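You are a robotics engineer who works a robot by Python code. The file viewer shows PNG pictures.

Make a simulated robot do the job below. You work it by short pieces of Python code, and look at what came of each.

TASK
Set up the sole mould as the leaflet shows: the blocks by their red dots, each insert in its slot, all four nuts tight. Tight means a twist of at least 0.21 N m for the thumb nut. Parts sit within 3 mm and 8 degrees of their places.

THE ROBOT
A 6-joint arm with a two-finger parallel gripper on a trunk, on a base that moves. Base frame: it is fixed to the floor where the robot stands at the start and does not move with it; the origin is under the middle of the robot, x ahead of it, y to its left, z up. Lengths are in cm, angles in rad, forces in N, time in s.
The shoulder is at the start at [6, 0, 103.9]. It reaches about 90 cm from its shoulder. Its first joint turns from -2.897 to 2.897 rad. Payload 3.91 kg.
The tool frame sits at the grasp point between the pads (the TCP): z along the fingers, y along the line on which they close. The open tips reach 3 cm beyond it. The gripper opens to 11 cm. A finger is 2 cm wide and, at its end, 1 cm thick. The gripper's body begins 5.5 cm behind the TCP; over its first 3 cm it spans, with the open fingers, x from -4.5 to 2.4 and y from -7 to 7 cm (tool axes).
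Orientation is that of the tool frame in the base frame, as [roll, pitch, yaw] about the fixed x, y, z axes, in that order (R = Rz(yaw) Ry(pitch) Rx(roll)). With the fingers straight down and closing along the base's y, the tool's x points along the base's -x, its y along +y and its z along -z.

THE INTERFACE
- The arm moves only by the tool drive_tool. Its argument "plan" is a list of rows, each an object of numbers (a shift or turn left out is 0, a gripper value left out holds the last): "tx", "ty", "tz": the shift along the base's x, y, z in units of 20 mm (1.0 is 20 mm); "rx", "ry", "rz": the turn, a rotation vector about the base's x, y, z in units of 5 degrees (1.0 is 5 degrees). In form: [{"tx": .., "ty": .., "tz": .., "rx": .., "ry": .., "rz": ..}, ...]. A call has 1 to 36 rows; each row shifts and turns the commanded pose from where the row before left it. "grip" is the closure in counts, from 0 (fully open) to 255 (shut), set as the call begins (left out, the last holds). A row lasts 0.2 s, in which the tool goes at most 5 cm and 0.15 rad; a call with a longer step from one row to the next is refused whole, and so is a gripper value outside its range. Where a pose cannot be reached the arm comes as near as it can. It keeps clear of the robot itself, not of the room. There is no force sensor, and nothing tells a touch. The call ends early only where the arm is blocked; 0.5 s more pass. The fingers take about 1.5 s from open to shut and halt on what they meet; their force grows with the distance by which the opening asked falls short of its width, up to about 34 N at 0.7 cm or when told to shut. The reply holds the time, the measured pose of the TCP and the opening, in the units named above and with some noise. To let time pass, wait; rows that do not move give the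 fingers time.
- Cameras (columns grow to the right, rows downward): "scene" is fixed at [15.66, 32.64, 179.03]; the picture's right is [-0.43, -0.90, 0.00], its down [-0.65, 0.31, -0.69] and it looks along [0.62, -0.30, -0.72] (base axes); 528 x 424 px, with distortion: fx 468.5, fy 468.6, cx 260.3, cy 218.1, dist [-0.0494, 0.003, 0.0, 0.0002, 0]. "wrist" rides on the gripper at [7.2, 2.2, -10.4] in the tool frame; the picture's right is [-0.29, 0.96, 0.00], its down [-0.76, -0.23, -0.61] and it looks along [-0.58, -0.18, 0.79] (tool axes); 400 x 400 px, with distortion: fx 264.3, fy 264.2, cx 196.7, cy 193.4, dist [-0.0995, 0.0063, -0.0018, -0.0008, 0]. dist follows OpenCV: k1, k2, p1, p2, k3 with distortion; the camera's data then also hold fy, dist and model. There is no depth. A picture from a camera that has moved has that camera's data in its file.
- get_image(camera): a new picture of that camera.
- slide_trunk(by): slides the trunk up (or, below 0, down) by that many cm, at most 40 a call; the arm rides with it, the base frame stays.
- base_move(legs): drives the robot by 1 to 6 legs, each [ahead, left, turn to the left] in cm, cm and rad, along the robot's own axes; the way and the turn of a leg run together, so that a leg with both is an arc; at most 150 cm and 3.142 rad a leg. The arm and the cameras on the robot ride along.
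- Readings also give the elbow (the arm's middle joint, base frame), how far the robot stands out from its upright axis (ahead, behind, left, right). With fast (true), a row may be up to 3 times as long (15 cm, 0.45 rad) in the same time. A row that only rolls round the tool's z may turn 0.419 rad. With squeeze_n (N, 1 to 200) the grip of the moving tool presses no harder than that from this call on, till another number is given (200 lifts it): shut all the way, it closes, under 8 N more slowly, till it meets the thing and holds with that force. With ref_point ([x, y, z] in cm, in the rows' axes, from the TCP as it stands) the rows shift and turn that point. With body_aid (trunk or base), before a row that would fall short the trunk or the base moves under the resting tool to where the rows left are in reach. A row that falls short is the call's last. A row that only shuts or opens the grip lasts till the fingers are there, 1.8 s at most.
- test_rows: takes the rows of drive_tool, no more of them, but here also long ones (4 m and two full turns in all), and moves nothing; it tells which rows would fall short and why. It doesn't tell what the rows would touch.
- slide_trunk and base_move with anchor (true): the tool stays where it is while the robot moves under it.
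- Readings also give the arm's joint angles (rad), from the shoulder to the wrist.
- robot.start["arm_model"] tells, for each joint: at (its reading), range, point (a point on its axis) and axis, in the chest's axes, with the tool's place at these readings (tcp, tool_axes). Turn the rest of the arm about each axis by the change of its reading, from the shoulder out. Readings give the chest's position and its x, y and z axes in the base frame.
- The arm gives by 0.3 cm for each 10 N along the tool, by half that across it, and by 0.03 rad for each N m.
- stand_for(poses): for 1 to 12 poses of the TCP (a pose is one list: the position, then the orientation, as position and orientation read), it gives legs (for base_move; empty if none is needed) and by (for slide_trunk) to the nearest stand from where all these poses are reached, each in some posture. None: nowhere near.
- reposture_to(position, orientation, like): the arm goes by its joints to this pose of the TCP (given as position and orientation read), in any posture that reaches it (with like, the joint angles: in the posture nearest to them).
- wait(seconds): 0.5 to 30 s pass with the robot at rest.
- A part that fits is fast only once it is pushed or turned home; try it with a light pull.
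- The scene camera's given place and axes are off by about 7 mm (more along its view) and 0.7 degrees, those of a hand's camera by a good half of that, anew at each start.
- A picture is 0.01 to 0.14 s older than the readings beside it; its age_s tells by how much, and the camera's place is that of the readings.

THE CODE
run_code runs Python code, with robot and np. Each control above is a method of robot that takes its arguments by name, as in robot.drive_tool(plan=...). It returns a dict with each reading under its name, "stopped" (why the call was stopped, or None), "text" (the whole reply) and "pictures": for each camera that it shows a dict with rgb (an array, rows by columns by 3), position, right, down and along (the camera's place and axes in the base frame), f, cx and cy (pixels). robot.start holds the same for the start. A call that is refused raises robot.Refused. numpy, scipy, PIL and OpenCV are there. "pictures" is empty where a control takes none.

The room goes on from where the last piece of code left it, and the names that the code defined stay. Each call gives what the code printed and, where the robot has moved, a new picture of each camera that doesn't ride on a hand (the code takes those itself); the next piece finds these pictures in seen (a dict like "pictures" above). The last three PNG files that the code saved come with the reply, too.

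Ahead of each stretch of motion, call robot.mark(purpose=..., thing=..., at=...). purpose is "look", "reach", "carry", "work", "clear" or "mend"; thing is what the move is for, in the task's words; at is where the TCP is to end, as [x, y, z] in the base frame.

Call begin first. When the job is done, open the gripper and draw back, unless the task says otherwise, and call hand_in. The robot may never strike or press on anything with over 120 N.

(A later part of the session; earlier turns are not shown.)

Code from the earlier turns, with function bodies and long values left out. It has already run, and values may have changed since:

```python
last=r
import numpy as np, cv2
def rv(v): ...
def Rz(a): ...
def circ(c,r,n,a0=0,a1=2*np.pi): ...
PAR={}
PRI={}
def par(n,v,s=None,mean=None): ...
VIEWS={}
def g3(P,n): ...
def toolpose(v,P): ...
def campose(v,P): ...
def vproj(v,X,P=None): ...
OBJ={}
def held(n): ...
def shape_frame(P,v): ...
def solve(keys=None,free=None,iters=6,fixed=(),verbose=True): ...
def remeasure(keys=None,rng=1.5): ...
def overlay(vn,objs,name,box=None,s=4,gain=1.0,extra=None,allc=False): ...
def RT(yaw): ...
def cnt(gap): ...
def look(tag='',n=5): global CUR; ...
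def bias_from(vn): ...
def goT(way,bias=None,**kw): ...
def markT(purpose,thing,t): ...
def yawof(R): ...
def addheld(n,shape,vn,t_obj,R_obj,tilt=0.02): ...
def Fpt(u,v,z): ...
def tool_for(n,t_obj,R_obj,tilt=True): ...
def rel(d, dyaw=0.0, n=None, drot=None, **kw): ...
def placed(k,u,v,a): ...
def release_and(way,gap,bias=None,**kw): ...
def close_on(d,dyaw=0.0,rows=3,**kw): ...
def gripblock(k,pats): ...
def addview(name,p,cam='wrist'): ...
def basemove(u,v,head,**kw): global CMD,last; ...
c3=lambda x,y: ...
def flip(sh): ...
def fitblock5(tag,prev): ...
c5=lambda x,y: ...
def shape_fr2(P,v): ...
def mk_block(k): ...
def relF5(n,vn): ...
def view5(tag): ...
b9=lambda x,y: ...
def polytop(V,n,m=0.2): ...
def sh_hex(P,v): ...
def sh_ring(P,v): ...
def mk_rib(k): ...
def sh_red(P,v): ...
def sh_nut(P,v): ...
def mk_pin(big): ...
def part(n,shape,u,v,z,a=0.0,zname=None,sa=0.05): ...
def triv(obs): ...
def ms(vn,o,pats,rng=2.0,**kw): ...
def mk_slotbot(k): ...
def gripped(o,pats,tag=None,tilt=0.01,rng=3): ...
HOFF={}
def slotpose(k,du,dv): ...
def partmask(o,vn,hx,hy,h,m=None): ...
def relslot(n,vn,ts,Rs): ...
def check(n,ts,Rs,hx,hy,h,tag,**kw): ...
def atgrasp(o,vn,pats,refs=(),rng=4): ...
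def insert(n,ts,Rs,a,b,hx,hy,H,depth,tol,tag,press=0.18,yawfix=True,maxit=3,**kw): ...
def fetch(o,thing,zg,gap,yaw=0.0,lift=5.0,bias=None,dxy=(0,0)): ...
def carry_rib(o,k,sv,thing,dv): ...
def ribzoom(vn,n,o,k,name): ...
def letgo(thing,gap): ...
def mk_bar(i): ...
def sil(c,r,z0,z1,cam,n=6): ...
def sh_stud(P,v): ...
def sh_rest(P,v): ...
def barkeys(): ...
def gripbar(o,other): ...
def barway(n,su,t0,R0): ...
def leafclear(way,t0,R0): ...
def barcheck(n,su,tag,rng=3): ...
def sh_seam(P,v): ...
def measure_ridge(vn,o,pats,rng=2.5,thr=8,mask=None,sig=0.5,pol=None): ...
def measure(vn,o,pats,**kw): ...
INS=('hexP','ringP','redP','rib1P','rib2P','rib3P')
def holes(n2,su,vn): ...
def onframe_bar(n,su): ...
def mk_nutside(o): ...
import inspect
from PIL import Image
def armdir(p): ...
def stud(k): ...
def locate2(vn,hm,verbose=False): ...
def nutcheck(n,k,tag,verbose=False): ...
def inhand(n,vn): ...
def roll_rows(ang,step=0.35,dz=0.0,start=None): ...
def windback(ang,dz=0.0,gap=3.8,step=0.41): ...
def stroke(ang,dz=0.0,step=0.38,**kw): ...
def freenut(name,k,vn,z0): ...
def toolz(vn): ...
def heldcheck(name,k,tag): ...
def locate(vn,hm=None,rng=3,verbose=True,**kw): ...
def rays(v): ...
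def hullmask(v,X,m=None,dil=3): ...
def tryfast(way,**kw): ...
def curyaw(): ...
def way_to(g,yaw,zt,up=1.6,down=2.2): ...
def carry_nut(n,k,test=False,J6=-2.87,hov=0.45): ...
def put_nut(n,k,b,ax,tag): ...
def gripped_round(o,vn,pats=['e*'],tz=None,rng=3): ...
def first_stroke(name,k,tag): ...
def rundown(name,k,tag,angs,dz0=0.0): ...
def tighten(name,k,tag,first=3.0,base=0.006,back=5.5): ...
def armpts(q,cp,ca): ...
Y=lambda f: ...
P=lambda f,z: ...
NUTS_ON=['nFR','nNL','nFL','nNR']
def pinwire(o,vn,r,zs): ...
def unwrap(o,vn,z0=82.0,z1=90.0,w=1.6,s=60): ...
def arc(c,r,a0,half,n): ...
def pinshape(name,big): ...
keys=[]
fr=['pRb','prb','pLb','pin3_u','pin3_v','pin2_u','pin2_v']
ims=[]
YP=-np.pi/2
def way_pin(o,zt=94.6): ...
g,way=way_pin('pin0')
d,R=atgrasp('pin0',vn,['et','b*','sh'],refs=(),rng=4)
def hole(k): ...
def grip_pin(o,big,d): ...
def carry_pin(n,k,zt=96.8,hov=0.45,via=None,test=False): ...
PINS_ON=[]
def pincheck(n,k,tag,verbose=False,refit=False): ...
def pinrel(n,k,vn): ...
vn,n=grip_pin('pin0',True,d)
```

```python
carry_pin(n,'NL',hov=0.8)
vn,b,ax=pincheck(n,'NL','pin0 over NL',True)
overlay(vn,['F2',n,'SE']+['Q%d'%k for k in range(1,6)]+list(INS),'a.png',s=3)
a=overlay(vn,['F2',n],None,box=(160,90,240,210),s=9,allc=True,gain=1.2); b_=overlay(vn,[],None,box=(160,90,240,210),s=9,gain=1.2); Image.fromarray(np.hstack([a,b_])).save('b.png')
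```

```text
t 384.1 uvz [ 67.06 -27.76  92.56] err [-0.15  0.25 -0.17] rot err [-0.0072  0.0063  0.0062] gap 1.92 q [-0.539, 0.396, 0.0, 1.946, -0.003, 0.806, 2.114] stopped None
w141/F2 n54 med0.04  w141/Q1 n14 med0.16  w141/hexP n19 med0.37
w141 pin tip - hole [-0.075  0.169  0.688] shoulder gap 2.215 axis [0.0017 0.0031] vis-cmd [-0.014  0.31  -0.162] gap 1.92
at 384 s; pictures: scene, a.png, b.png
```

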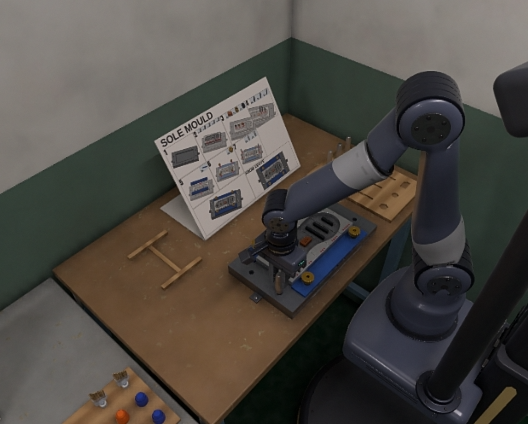

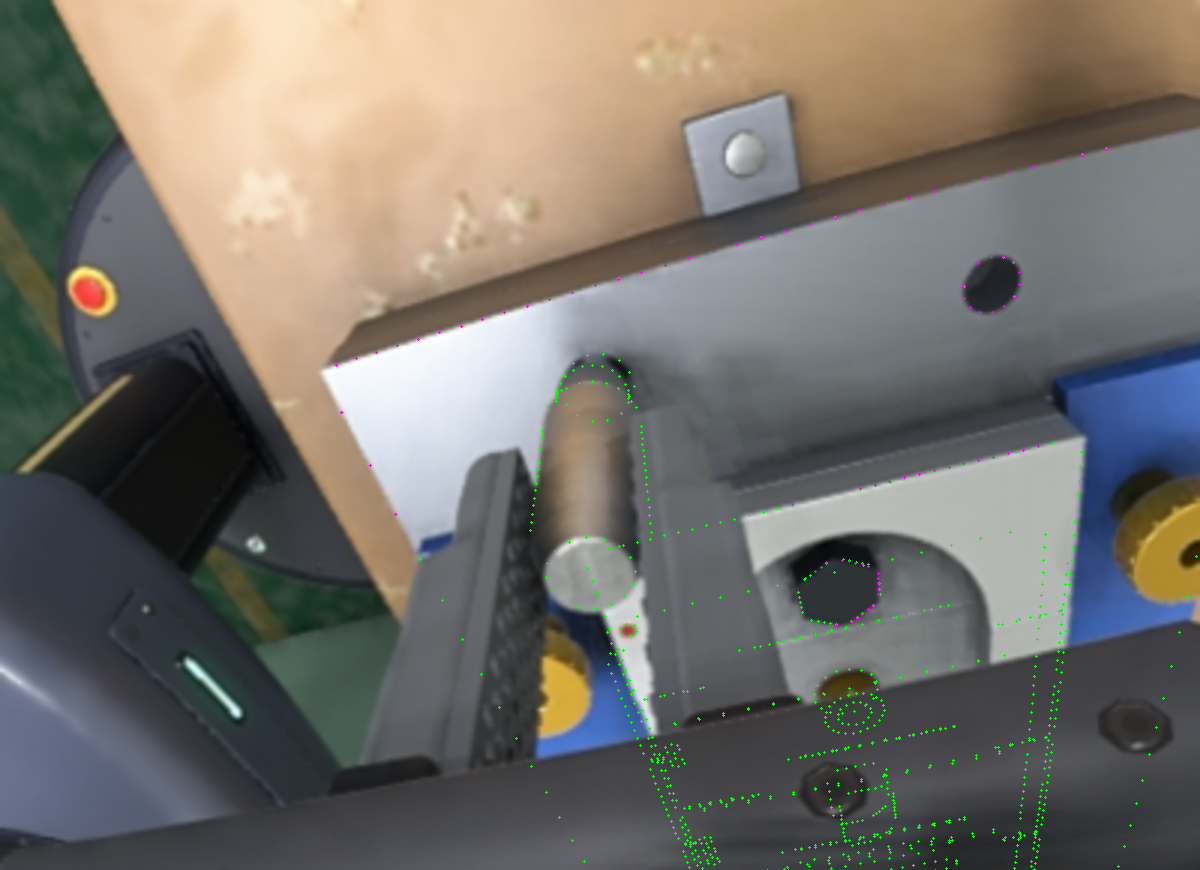

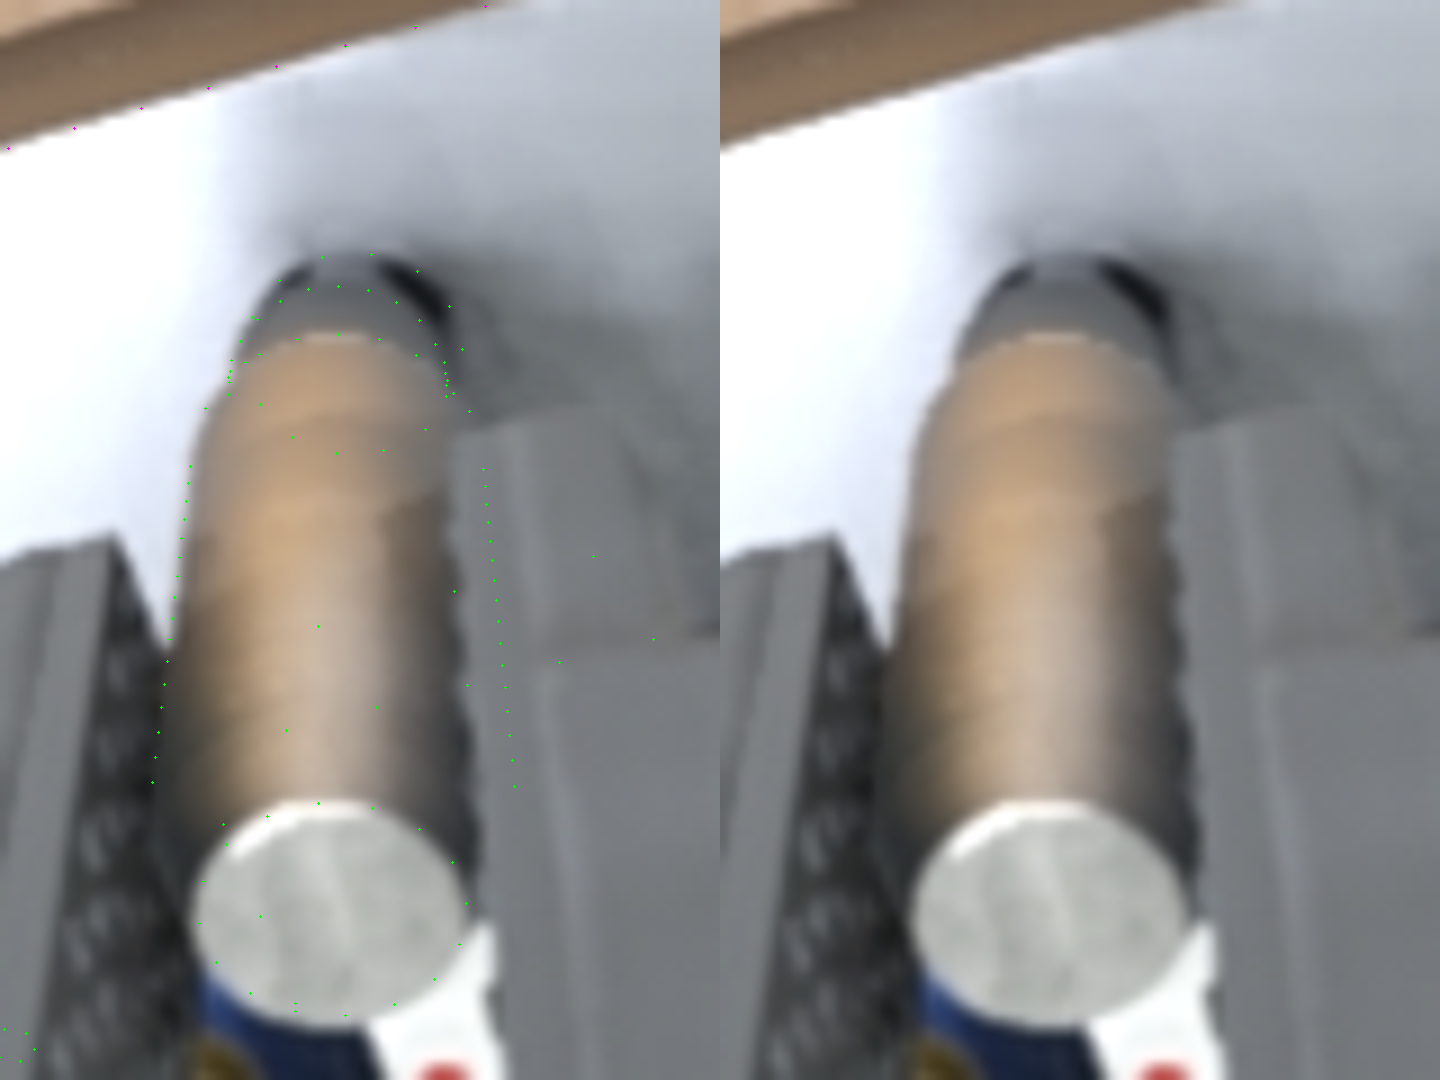

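```python
rel([(-b[0]*0.8,-b[1]*0.8,0.25-b[2],2)])
vn,b,ax=pincheck(n,'NL','pin0 mouth',True)
a=overlay(vn,['F2',n],None,box=(160,90,240,210),s=9,allc=True,gain=1.2); b_=overlay(vn,[],None,box=(160,90,240,210),s=9,gain=1.2); Image.fromarray(np.hstack([a,b_])).save('b.png')
```

```text
t 385.6 uvz [ 67.38 -27.94  92.05] err [ 0.1   0.2  -0.24] rot err [-0.0072  0.0063  0.0062] gap 1.92 q [-0.531, 0.41, 0.0, 1.95, -0.003, 0.792, 2.105] stopped None
w142/F2 n54 med0.05  w142/Q1 n13 med0.16  w142/hexP n17 med0.26
w142 pin tip - hole [ 0.107 -0.057  0.21 ] shoulder gap 1.737 axis [0.0029 0.0032] vis-cmd [ 0.116  0.22  -0.202] gap 1.92
at 386 s; pictures: scene, b.png
```

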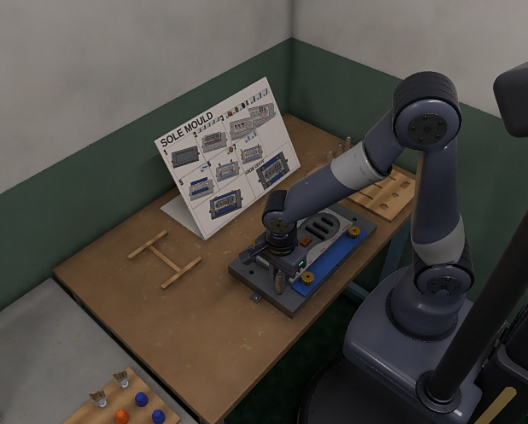

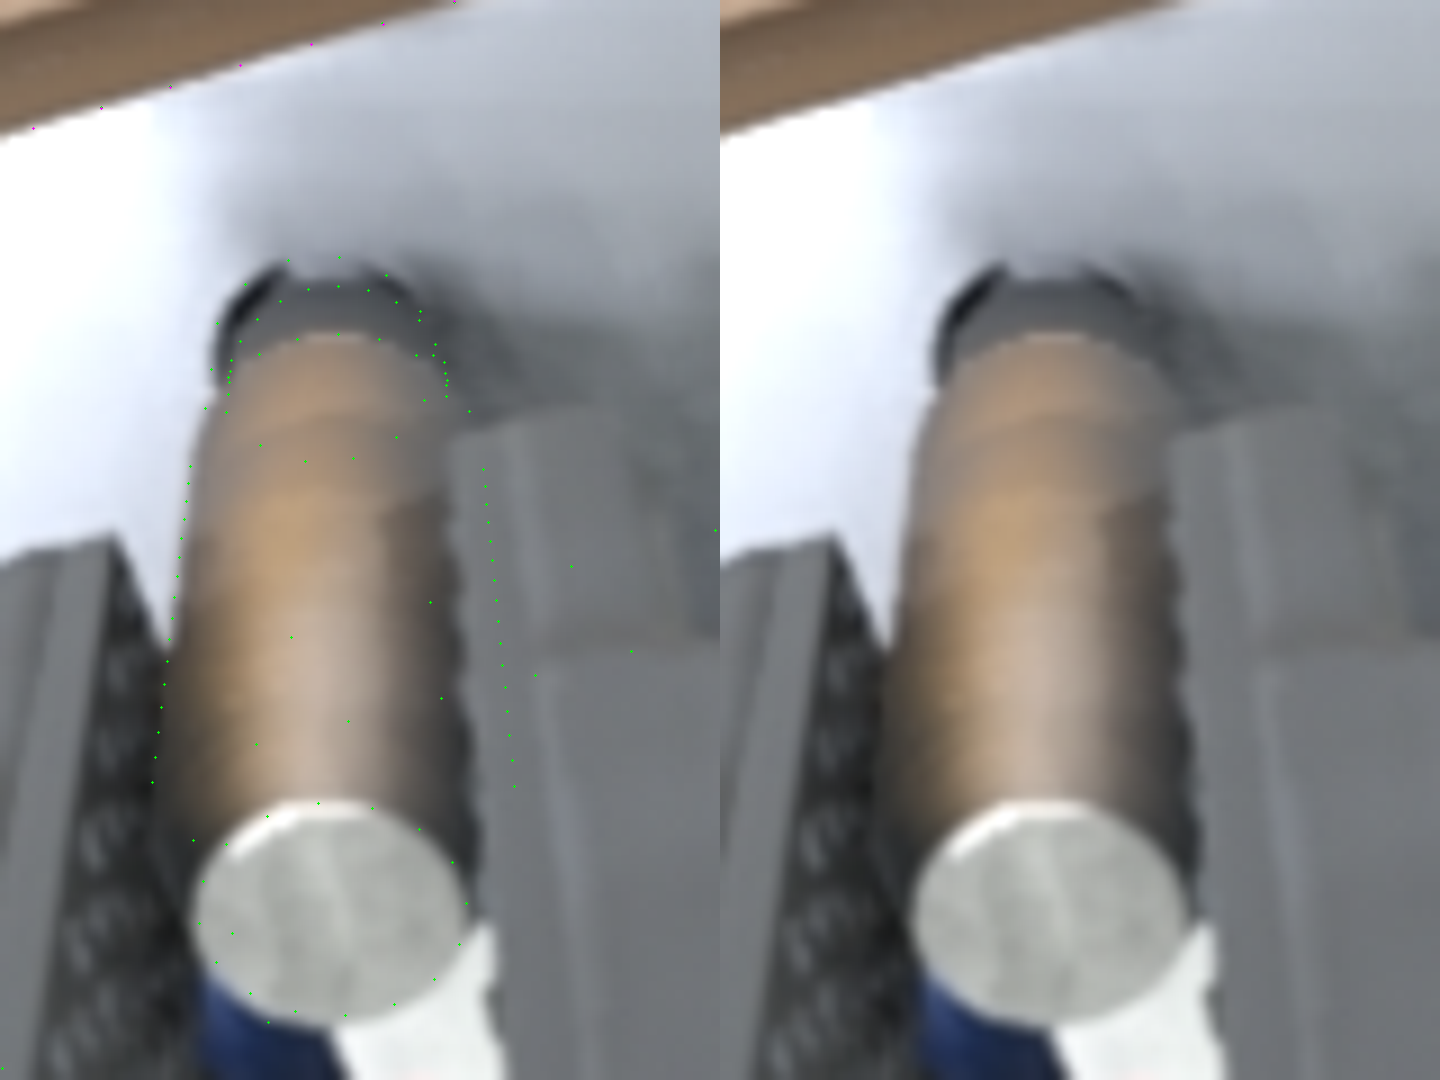

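```python
rel([(-0.08,0.035,-0.05,1),(0,0,-0.6,3)])
vn,b,ax=pincheck(n,'NL','pin0 entering',True)
a=overlay(vn,['F2',n],None,box=(160,90,240,210),s=9,allc=True,gain=1.2); b_=overlay(vn,[],None,box=(160,90,240,210),s=9,gain=1.2); Image.fromarray(np.hstack([a,b_])).save('b.png')
```

```text
t 386.7 uvz [ 67.24 -28.05  91.54] err [ 0.05  0.06 -0.1 ] rot err [-0.0072  0.0063  0.0062] gap 1.92 q [-0.534, 0.421, 0.0, 1.955, -0.003, 0.773, 2.108] stopped None
w143/F2 n53 med0.06  w143/Q1 n12 med0.17  w143/hexP n19 med0.22
w143 pin tip - hole [-0.009 -0.003 -0.314] shoulder gap 1.213 axis [0.0026 0.0027] vis-cmd [ 0.078  0.236 -0.076] gap 1.92
at 387 s; pictures: scene, b.png
```

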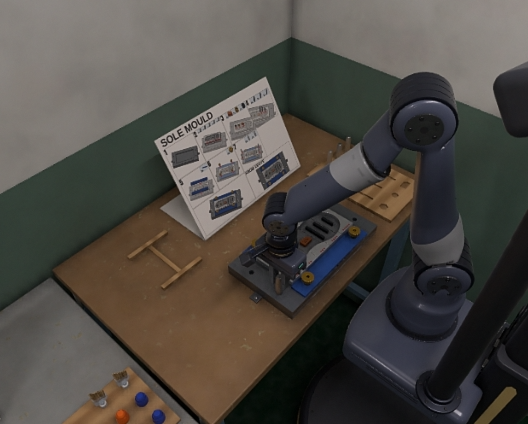

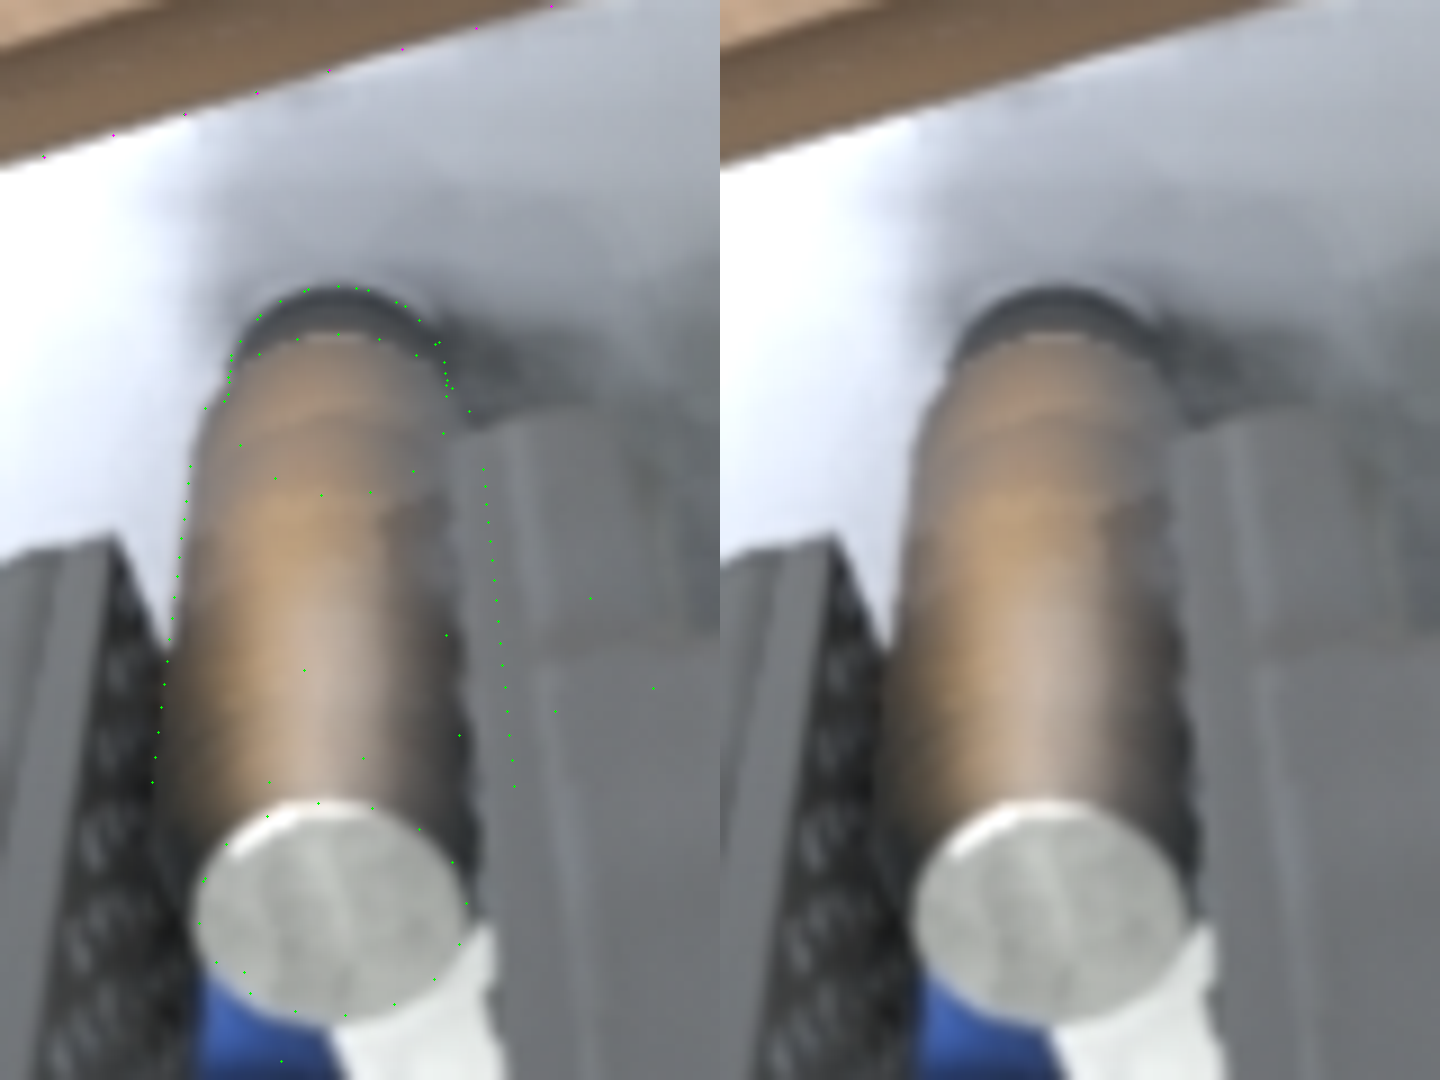

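```python
markT('work','guide pin',toolpose(VIEWS[CUR],PAR)[0]-[0,0,1.2])
rel([(0,0,-1.65,5)])
vn,b,ax=pincheck(n,'NL','pin0 home',True)
def pin_inhand(n,vn,big):
    m='T'+vn; OBJ[m]=(pinshape(m,big),held(m))
    for k,s_ in dict(tx=0.03,ty=0.03,tz=0.2,rx=0.004,ry=0.006,rz=1e-4).items(): par(m+'_'+k,PAR[n+'_'+k],s_)
    measure(vn,m,['et','b*','sh'],rng=2,thr=2.5); solve([(vn,m)],free=[m+'*'],verbose=False); return g3(PAR,m+'_t').round(3),g3(PAR,m+'_r').round(4)
print(pin_inhand(n,'w143',True),pin_inhand(n,vn,True))
a=overlay(vn,['F2',n],None,box=(160,90,240,210),s=9,allc=True,gain=1.2); b_=overlay(vn,[],None,box=(160,90,240,210),s=9,gain=1.2); Image.fromarray(np.hstack([a,b_])).save('b.png')
```

```text
t 388.0 uvz [ 67.1  -27.84  90.36] err [-0.1   0.27  0.37] rot err [-0.0052  0.0043  0.0062] gap 1.92 q [-0.534, 0.452, 0.0, 1.963, -0.005, 0.731, 2.11] stopped None
w144/F2 n52 med0.04  w144/Q1 n14 med0.18  w144/hexP n16 med0.36
w144 pin tip - hole [ 5.000e-03 -1.000e-03 -1.457e+00] shoulder gap 0.07 axis [-0.0009  0.0018] vis-cmd [0.069 0.231 0.431] gap 1.92
(array([-0.113,  0.013,  0.112]), array([ 0.0022,  0.0059, -0.    ])) (array([-0.115,  0.003,  0.12 ]), array([-0.0001,  0.0036,  0.    ]))
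at 388 s; pictures: scene, b.png
```

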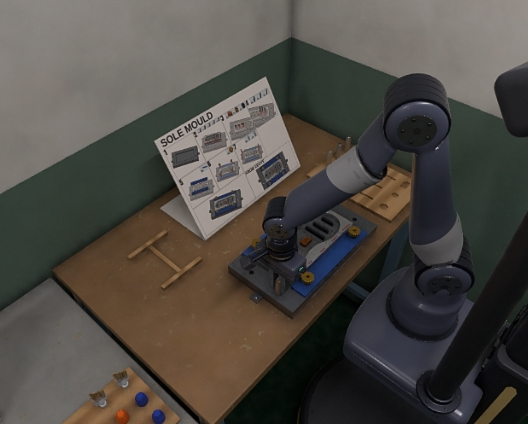

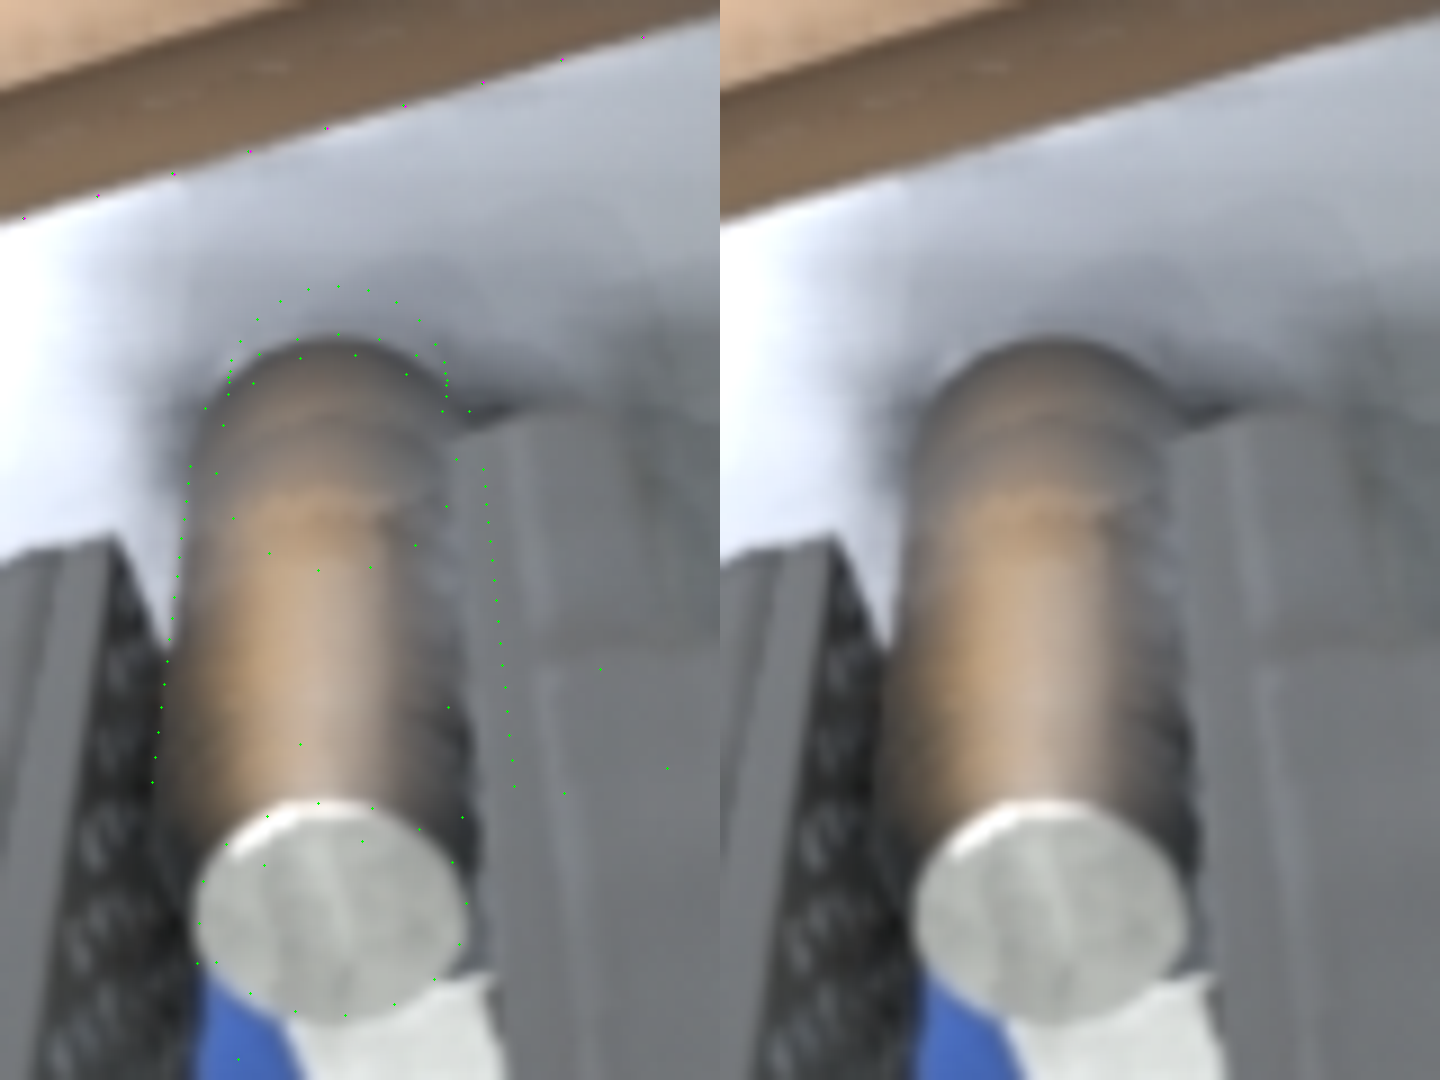

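```python
rel([(0,0,0.8,3)])
vn,b,ax=pincheck(n,'NL','pin0 pulled',True); print(pin_inhand(n,vn,True))
```

```text
t 388.9 uvz [ 67.2  -27.97  90.69] err [ 0.01  0.14 -0.1 ] rot err [-0.0052  0.0053  0.0062] gap 1.92 q [-0.536, 0.442, 0.0, 1.963, -0.005, 0.744, 2.11] stopped None
w145/F2 n52 med0.05  w145/Q1 n13 med0.20  w145/hexP n19 med0.31
w145 pin tip - hole [-0.015  0.012 -1.152] shoulder gap 0.375 axis [0.0007 0.0019] vis-cmd [ 0.06   0.245 -0.064] gap 1.92
(array([-0.118,  0.01 ,  0.113]), array([ 0.0003,  0.0033, -0.    ]))
at 389 s; pictures: scene
```

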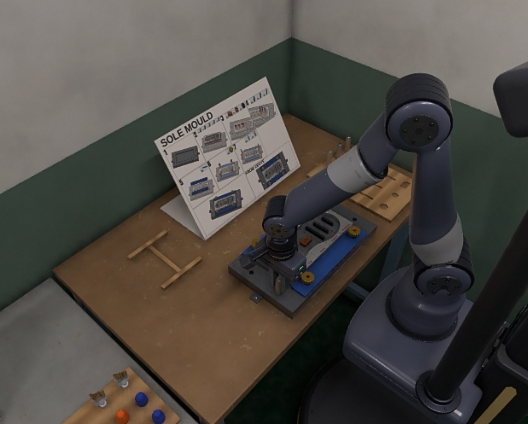

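```python
rel([(0,0,1.5,3)])
vn,b,ax=pincheck(n,'NL','pin0 clear')
if np.hypot(b[0],b[1])<0.12:
    rel([(-b[0]*0.5,-b[1]*0.5,-(b[2]+0.4),3)])
    vn,b,ax=pincheck(n,'NL','pin0 reenter')
    if b[2]<-0.2:
        rel([(0,0,-(b[2]+1.457+1.2),6)])
        vn,b,ax=pincheck(n,'NL','pin0 home2'); print(pin_inhand(n,vn,True))
```

```text
t 390.0 uvz [ 67.28 -27.94  92.28] err [ 0.09  0.17 -0.01] rot err [-0.0082  0.0063  0.0062] gap 1.92 q [-0.536, 0.405, 0.0, 1.95, -0.003, 0.796, 2.11] stopped None
w146 pin tip - hole [-0.02   0.017  0.357] shoulder gap 1.884 axis [0.0033 0.0037] vis-cmd [ 0.072  0.262 -0.055] gap 1.92
t 390.8 uvz [ 67.3  -27.81  91.22] err [ 0.1   0.3  -0.31] rot err [-0.0062  0.0063  0.0062] gap 1.92 q [-0.536, 0.426, 0.0, 1.957, -0.003, 0.77, 2.11] stopped None
w147 pin tip - hole [-0.008  0.043 -0.479] shoulder gap 1.049 axis [0.0031 0.0027] vis-cmd [ 0.073  0.29  -0.134] gap 1.92
t 392.3 uvz [ 67.24 -27.93  90.23] err [0.04 0.19 0.88] rot err [-0.0082  0.0063  0.0062] gap 1.92 q [-0.536, 0.459, 0.0, 1.96, -0.007, 0.731, 2.112] stopped None
w148 pin tip - hole [ 0.019  0.042 -1.578] shoulder gap -0.051 axis [0.0025 0.0045] vis-cmd [0.095 0.301 0.945] gap 1.92
(array([-0.14 , -0.028,  0.11 ]), array([-0.    , -0.0067, -0.    ]))
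at 392 s; pictures: scene
```

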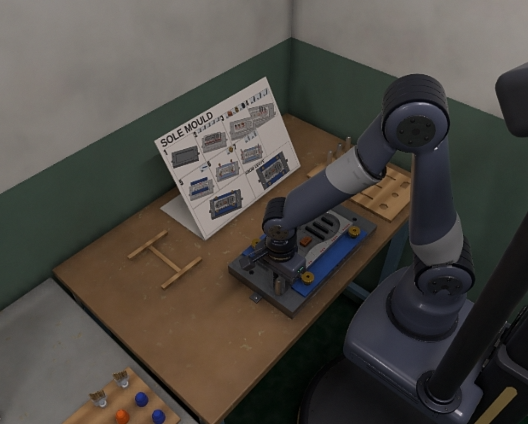

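```python
rel([(0,0,1.3,4)])
vn,b,ax=pincheck(n,'NL','pin0 pulled2'); print(pin_inhand(n,vn,True))
```

```text
t 393.5 uvz [ 67.25 -27.92  90.5 ] err [ 0.05  0.19 -0.15] rot err [-0.0062  0.0053  0.0062] gap 1.91 q [-0.538, 0.445, 0.0, 1.963, -0.005, 0.74, 2.112] stopped None
w149 pin tip - hole [ 0.005  0.063 -1.316] shoulder gap 0.211 axis [0.0002 0.0025] vis-cmd [ 0.066  0.308 -0.093] gap 1.91
(array([-0.145, -0.022,  0.115]), array([ 0.0009, -0.0052, -0.    ]))
at 394 s; pictures: scene
```

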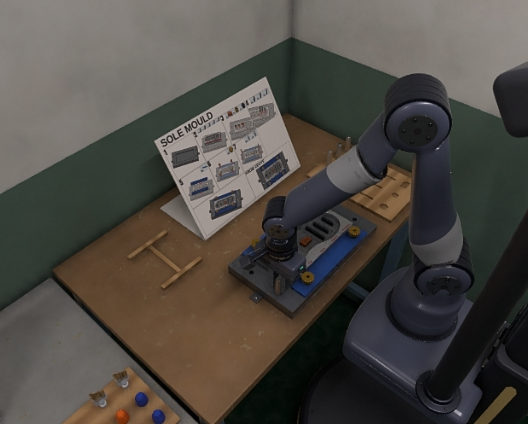

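```python
rel([(0,-0.04,-0.45,2)])
vn,b,ax=pincheck(n,'NL','pin0 seated')
letgo('guide pin',3.4)
def freepin(name,k,vn,big,pats=['et','b*','sh'],loc=True):
    h=hole(k)
    if name not in OBJ:
        part(name,pinshape(name,big),h[0],h[1],h[2]+5.1,sa=1e-4)
    PRI[name+'_u']=(h[0],0.03); PRI[name+'_v']=(h[1],0.03); PRI[name+'_z']=(h[2]+5.1,0.4)
    hm=partmask(name,vn,1.0,1.0,5.1)
    for o in NUTS_ON: hm=partmask(o,vn,1.5,1.5,2.4,hm)
    for o in PINS_ON: hm=partmask(o,vn,1.0,1.0,5.1,hm)
    if loc: locate(vn,hm,verbose=False)
    measure(vn,name,pats,rng=2.5,thr=2.5); solve([(vn,name)],free=[name+'*'],verbose=False); remeasure([(vn,name)],1.2); solve([(vn,name)],free=[name+'*'])
    to=OBJ[name][1](PAR,None)[0]; print(vn,name,'top - hole',(to-h).round(3),'shoulder gap',round(to[2]-h[2]-PAR['pLb'],3))
vn=look('pin0 released'); freepin('pNL','NL',vn,True)
a=overlay(vn,['F2','pNL'],None,box=(160,90,240,210),s=9,gain=1.2); b_=overlay(vn,[],None,box=(160,90,240,210),s=9,gain=1.2); Image.fromarray(np.hstack([a,b_])).save('b.png')
```

```text
t 394.1 uvz [ 67.22 -27.89  90.23] err [0.01 0.27 0.03] rot err [-0.0042  0.0063  0.0052] gap 1.91 q [-0.532, 0.454, 0.0, 1.963, -0.002, 0.731, 2.105] stopped None
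w150 pin tip - hole [ 0.013  0.03  -1.576] shoulder gap -0.049 axis [0.0028 0.0013] vis-cmd [0.091 0.307 0.097] gap 1.91
t 394.7 uvz [ 67.2  -27.91  90.17] err [-0.    0.24 -0.03] rot err [-0.0042  0.0073  0.0072] gap 3.44 q [-0.534, 0.457, 0.0, 1.965, -0.002, 0.728, 2.107] stopped None
w151/pNL n55 med0.18
w151 pNL top - hole [-2.400e-02  2.000e-03  5.237e+00] shoulder gap 0.164
at 395 s; pictures: scene, b.png
```

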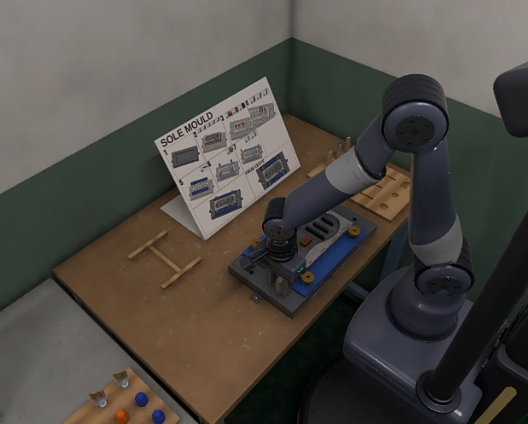

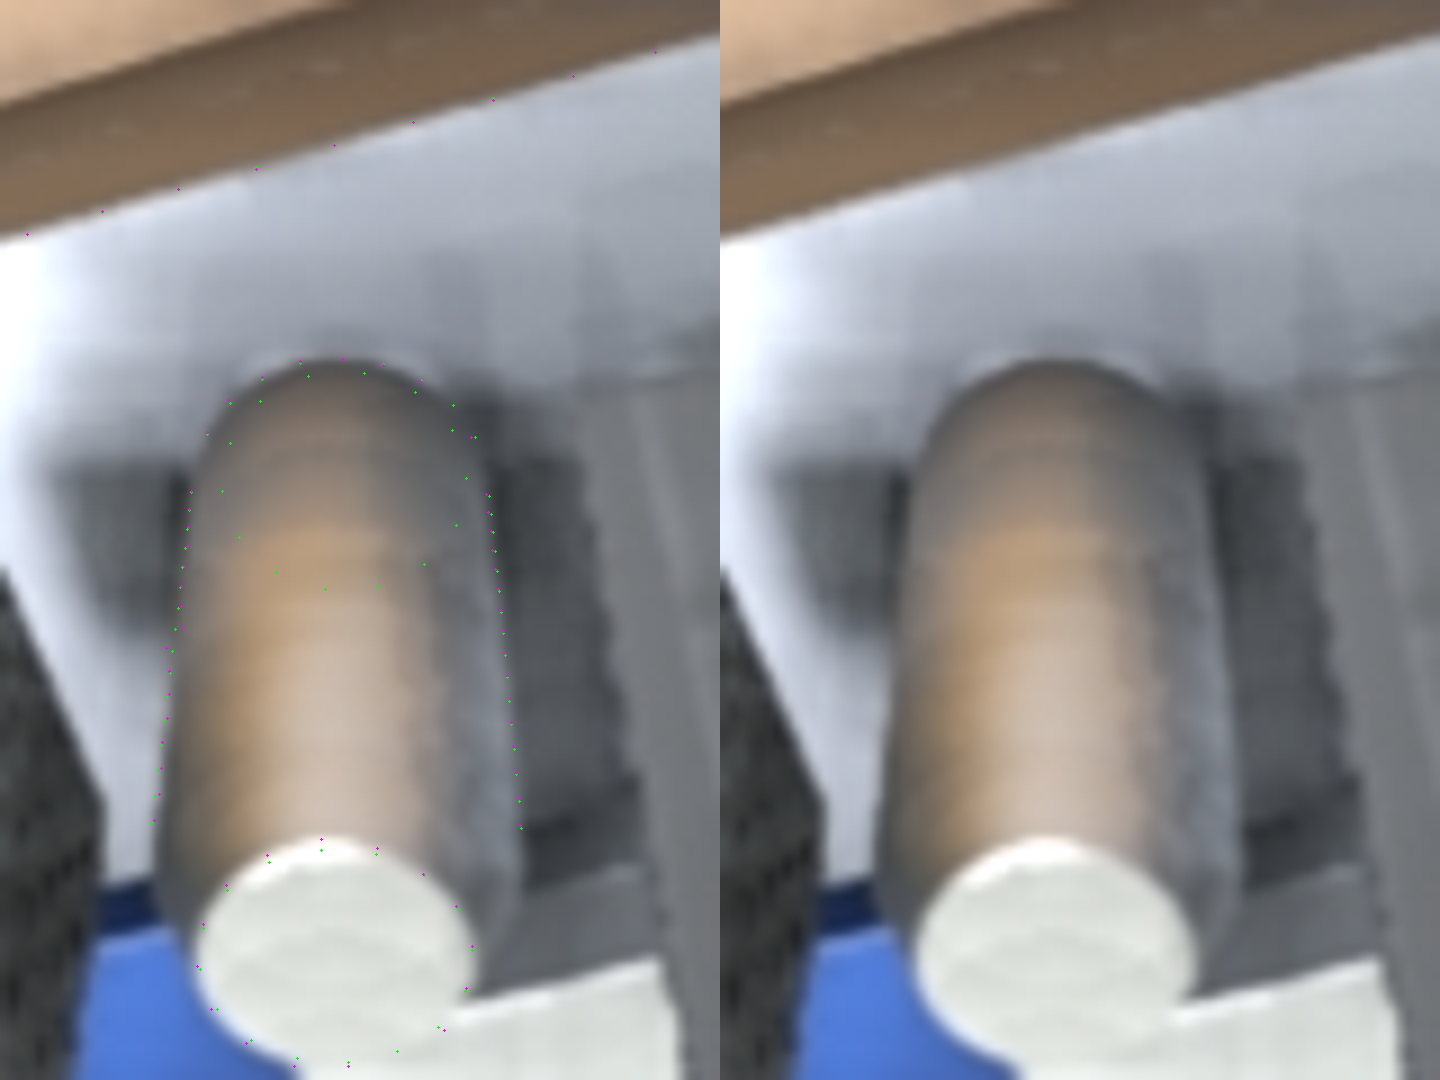

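```python
PINS_ON=['pNL']
def way_pin(o,zt=95.2,side=0.0):
    g=np.array([PAR[o+'_u'],PAR[o+'_v'],PAR['pin_z']+0.25]); t0,R0=toolpose(VIEWS[CUR],PAR); Rg=RT(YP)
    d=g[:2]-t0[:2]; d/=np.linalg.norm(d)
    return g,[(t0+[0,0,3.7],Rg),(np.r_[t0[:2]+2.5*d,zt],Rg),(np.r_[g[:2]-2.5*d,94.4],Rg),(g+[0,0,3.5],Rg),(g,Rg)]
BIAS=[np.array([0.0,0.12,-0.06]),rv(np.array([-0.002,0.003,0.005]))]
g,way=way_pin('pin1'); goT(way,test=True)
markT('reach','guide pin',g); goT(way,vmax=4.2,grip=cnt(3.2))
vn=look('pin1 at grasp'); d,R=atgrasp('pin1',vn,['et','b*','sh'],refs=(),rng=4)
overlay(vn,['pin1'],'a.png',s=3)
```

```text
16 every row is in reach
t 399.1 uvz [ 87.01 -76.1   89.26] err [-0.07  0.33 -0.23] rot err [-0.005   0.0046  0.0072] gap 3.19 q [0.574, 0.97, 0.0, 1.04, -0.003, 1.129, 0.998] stopped None
w152/pin1 n52 med0.18
tool-part [-0.015  0.239  0.074] yaw -1.5686 part yaw -0.0 vis-cmd [-0.015  0.359 -0.236]
at 399 s; pictures: scene, a.png
```

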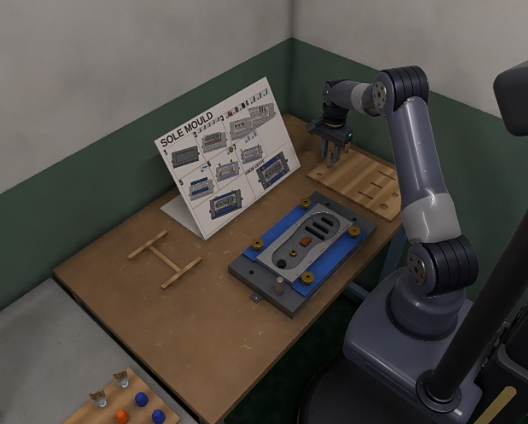

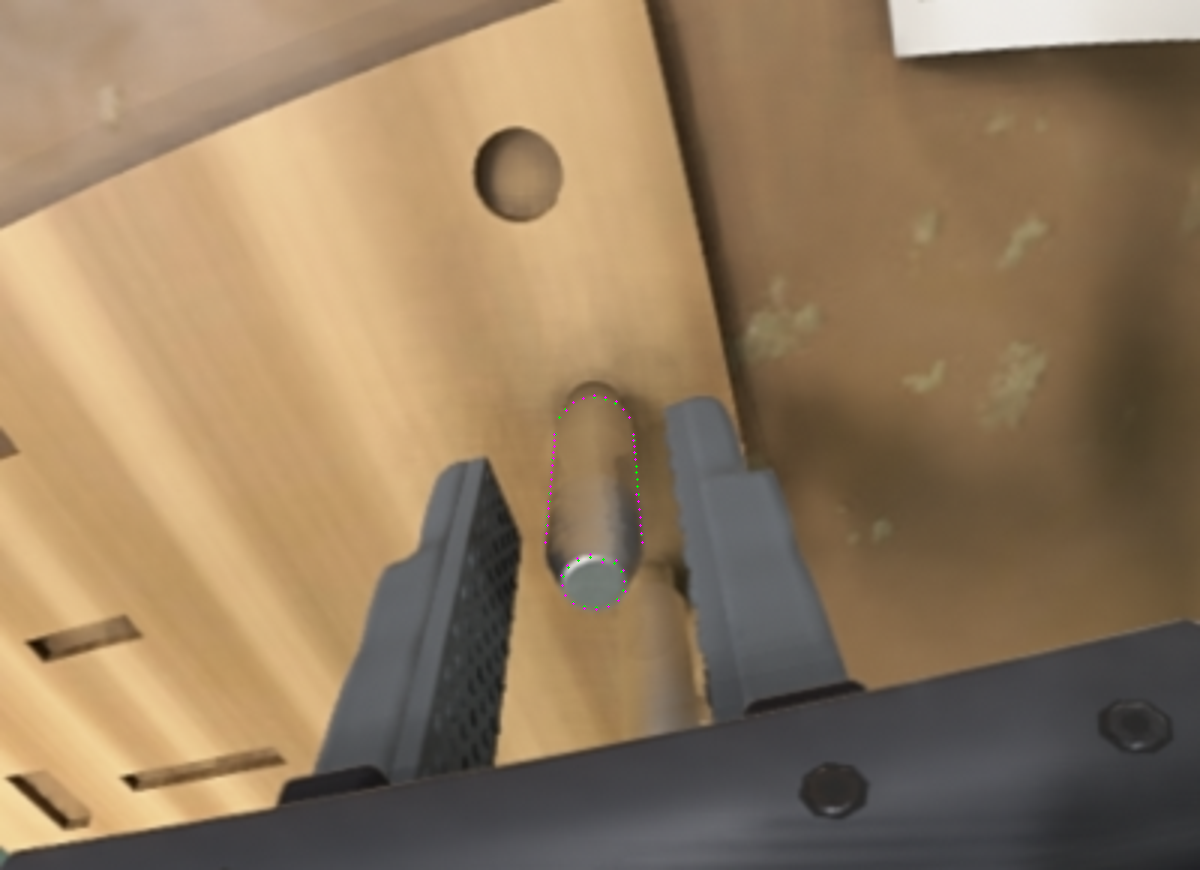

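```python
vn,n=grip_pin('pin1',False,d)
BIAS=[np.array([0.06,0.27,-0.1]),rv(np.array([-0.004,0.004,0.005]))]
carry_pin(n,'FL',zt=97.2,hov=0.5,test=True)
carry_pin(n,'FL',zt=97.2,hov=0.5)
vn,b,ax=pincheck(n,'FL','pin1 over FL',True); print(pin_inhand(n,vn,False))
freepin('pNL','NL',vn,True,loc=False)
overlay(vn,['F2',n,'pNL'],'a.png',s=3)
a=overlay(vn,['F2',n],None,box=(160,90,240,210),s=9,allc=True,gain=1.2); b_=overlay(vn,[],None,box=(160,90,240,210),s=9,gain=1.2); Image.fromarray(np.hstack([a,b_])).save('b.png')
```

```text
t 399.9 uvz [ 87.02 -76.05  89.28] err [-0.06  0.38 -0.21] rot err [-0.005   0.0066  0.0072] gap 1.52 q [0.574, 0.97, 0.0, 1.04, -0.005, 1.131, 0.998] stopped None
w153/Hpin1w153 n17 med0.15
Hpin1w153 in hand [-0.228  0.022  0.08 ] [ 0.0007 -0.0023  0.    ]
17 every row is in reach
t 404.5 uvz [ 76.21 -27.49  92.09] err [ 0.02  0.59 -0.3 ] rot err [-0.0033  0.0079  0.0062] gap 1.52 q [-0.426, 0.569, 0.0, 1.682, 0.007, 0.888, 1.993] stopped None
w154/F2 n45 med0.03  w154/Q1 n5 med0.22
w154 pin tip - hole [0.125 0.329 0.35 ] shoulder gap 1.878 axis [ 0.0016 -0.0023] vis-cmd [ 0.195  0.583 -0.249] gap 1.52
(array([-0.223,  0.03 ,  0.056]), array([ 0.0012, -0.0013,  0.    ]))
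w154/pNL n56 med0.22
w154 pNL top - hole [-1.000e-03 -3.200e-02  5.154e+00] shoulder gap 0.081
at 405 s; pictures: scene, a.png, b.png
```

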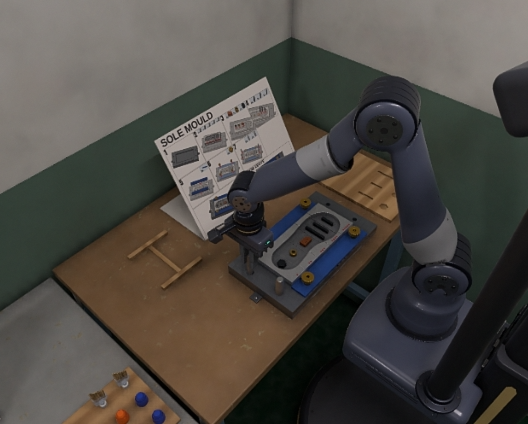

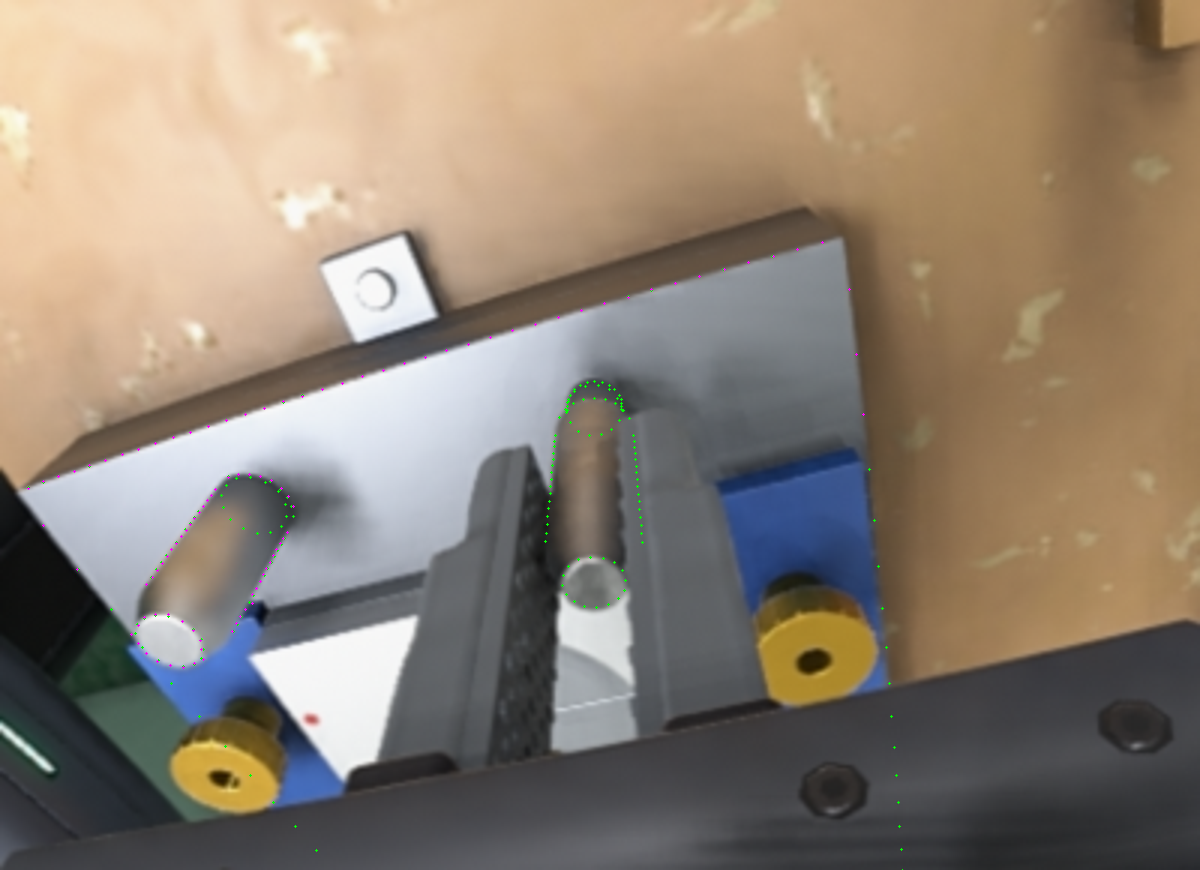

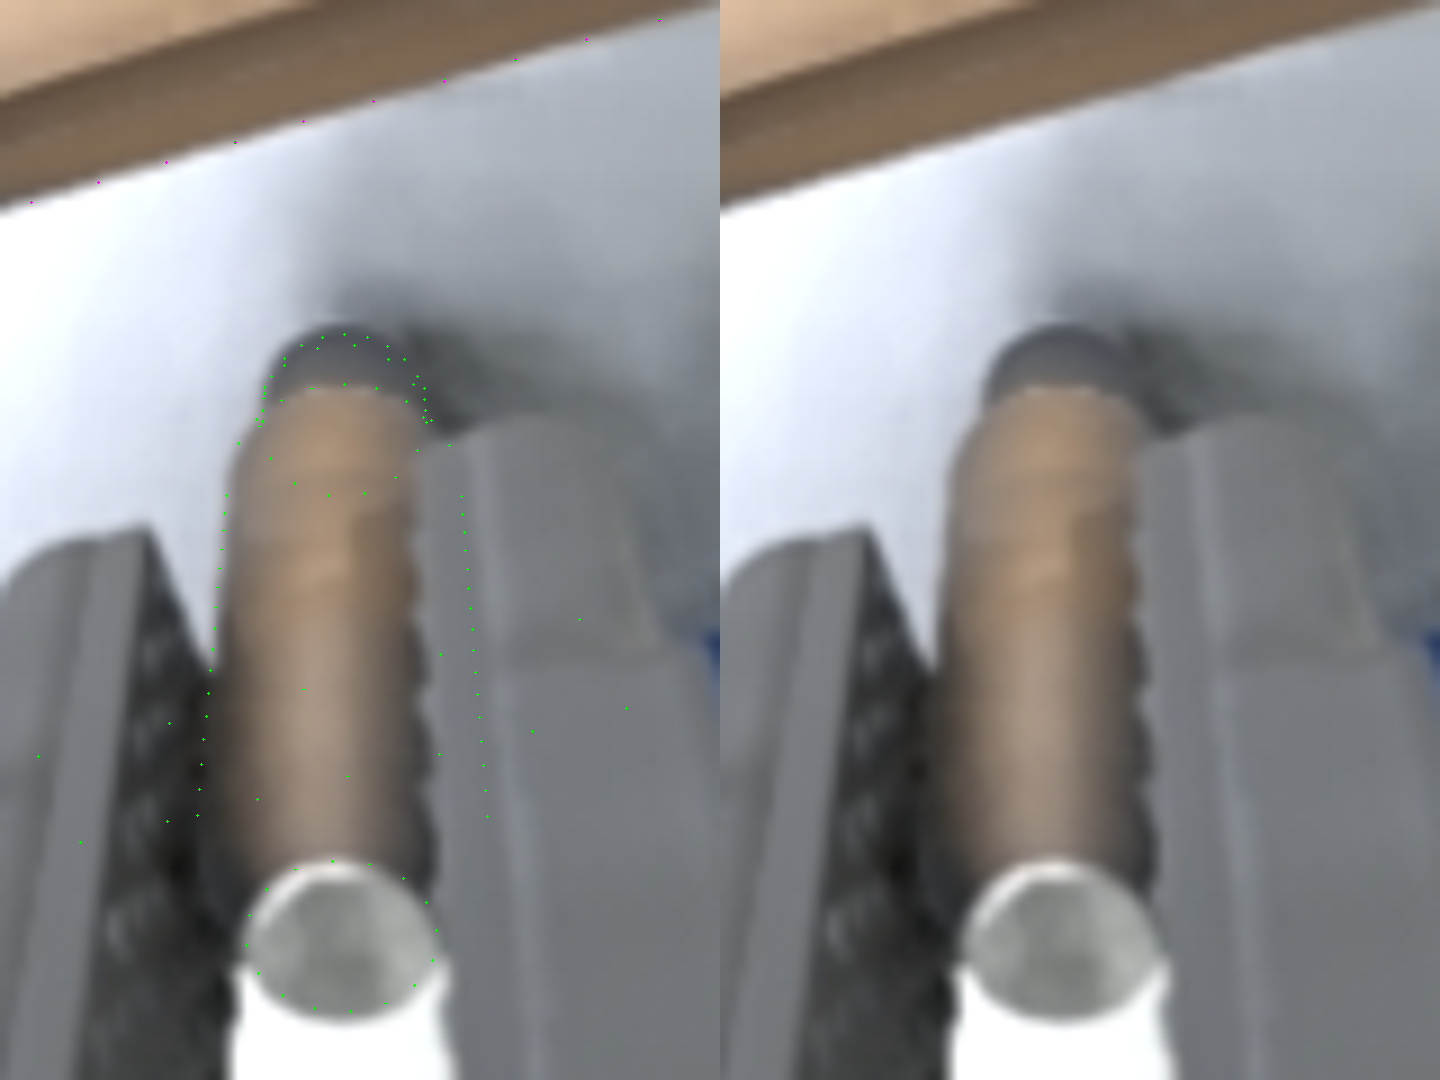

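```python
def put_pin(n,k,b,tag,big=False):
    for it in range(3):
        e=np.hypot(b[0],b[1])
        if e<0.13: break
        c=-b[:2]*(max(0.55*e,e-0.1)/e)
        rel([(c[0],c[1],min(0,0.35-b[2]),2)]); vn,b,ax=pincheck(n,k,tag+' mouth')
    else:
        if np.hypot(b[0],b[1])>=0.13: print('not lined up'); return CUR,b,False
    d1=max(0,b[2]-0.25)
    rel([(-b[0]*0.7,-b[1]*0.7,-d1,1),(0,0,-(b[2]-d1+0.45),3)])
    vn,b,ax=pincheck(n,k,tag+' entering')
    if b[2]>-0.2: print('not in'); return vn,b,False
    markT('work','guide pin',toolpose(VIEWS[CUR],PAR)[0]-[0,0,1.46+b[2]])
    rel([(0,0,-(b[2]+1.47+0.45),4)])
    vn,b,ax=pincheck(n,k,tag+' home'); print(pin_inhand(n,vn,big)); return vn,b,True
vn,b,ok=put_pin(n,'FL',b,'pin1'); print(ok)
a=overlay(vn,['F2',n],None,box=(160,90,240,210),s=9,allc=True,gain=1.2); b_=overlay(vn,[],None,box=(160,90,240,210),s=9,gain=1.2); Image.fromarray(np.hstack([a,b_])).save('b.png')
```

```text
t 405.1 uvz [ 76.15 -27.84  92.12] err [ 0.05  0.47 -0.27] rot err [-0.0033  0.0059  0.0062] gap 1.52 q [-0.421, 0.565, 0.0, 1.691, 0.007, 0.885, 1.988] stopped None
w155 pin tip - hole [-0.005  0.055  0.371] shoulder gap 1.898 axis [ 0.0003 -0.0024] vis-cmd [ 0.146  0.544 -0.228] gap 1.52
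t 406.1 uvz [ 76.02 -27.96  92.02] err [-0.09  0.39  0.45] rot err [-0.0043  0.0049  0.0062] gap 1.52 q [-0.419, 0.569, 0.0, 1.695, 0.003, 0.878, 1.986] stopped None
w156 pin tip - hole [-0.02  -0.144  0.183] shoulder gap 1.71 axis [-0.0013 -0.0007] vis-cmd [0.117 0.395 0.405] gap 1.52
not in
False
at 406 s; pictures: scene, b.png
```

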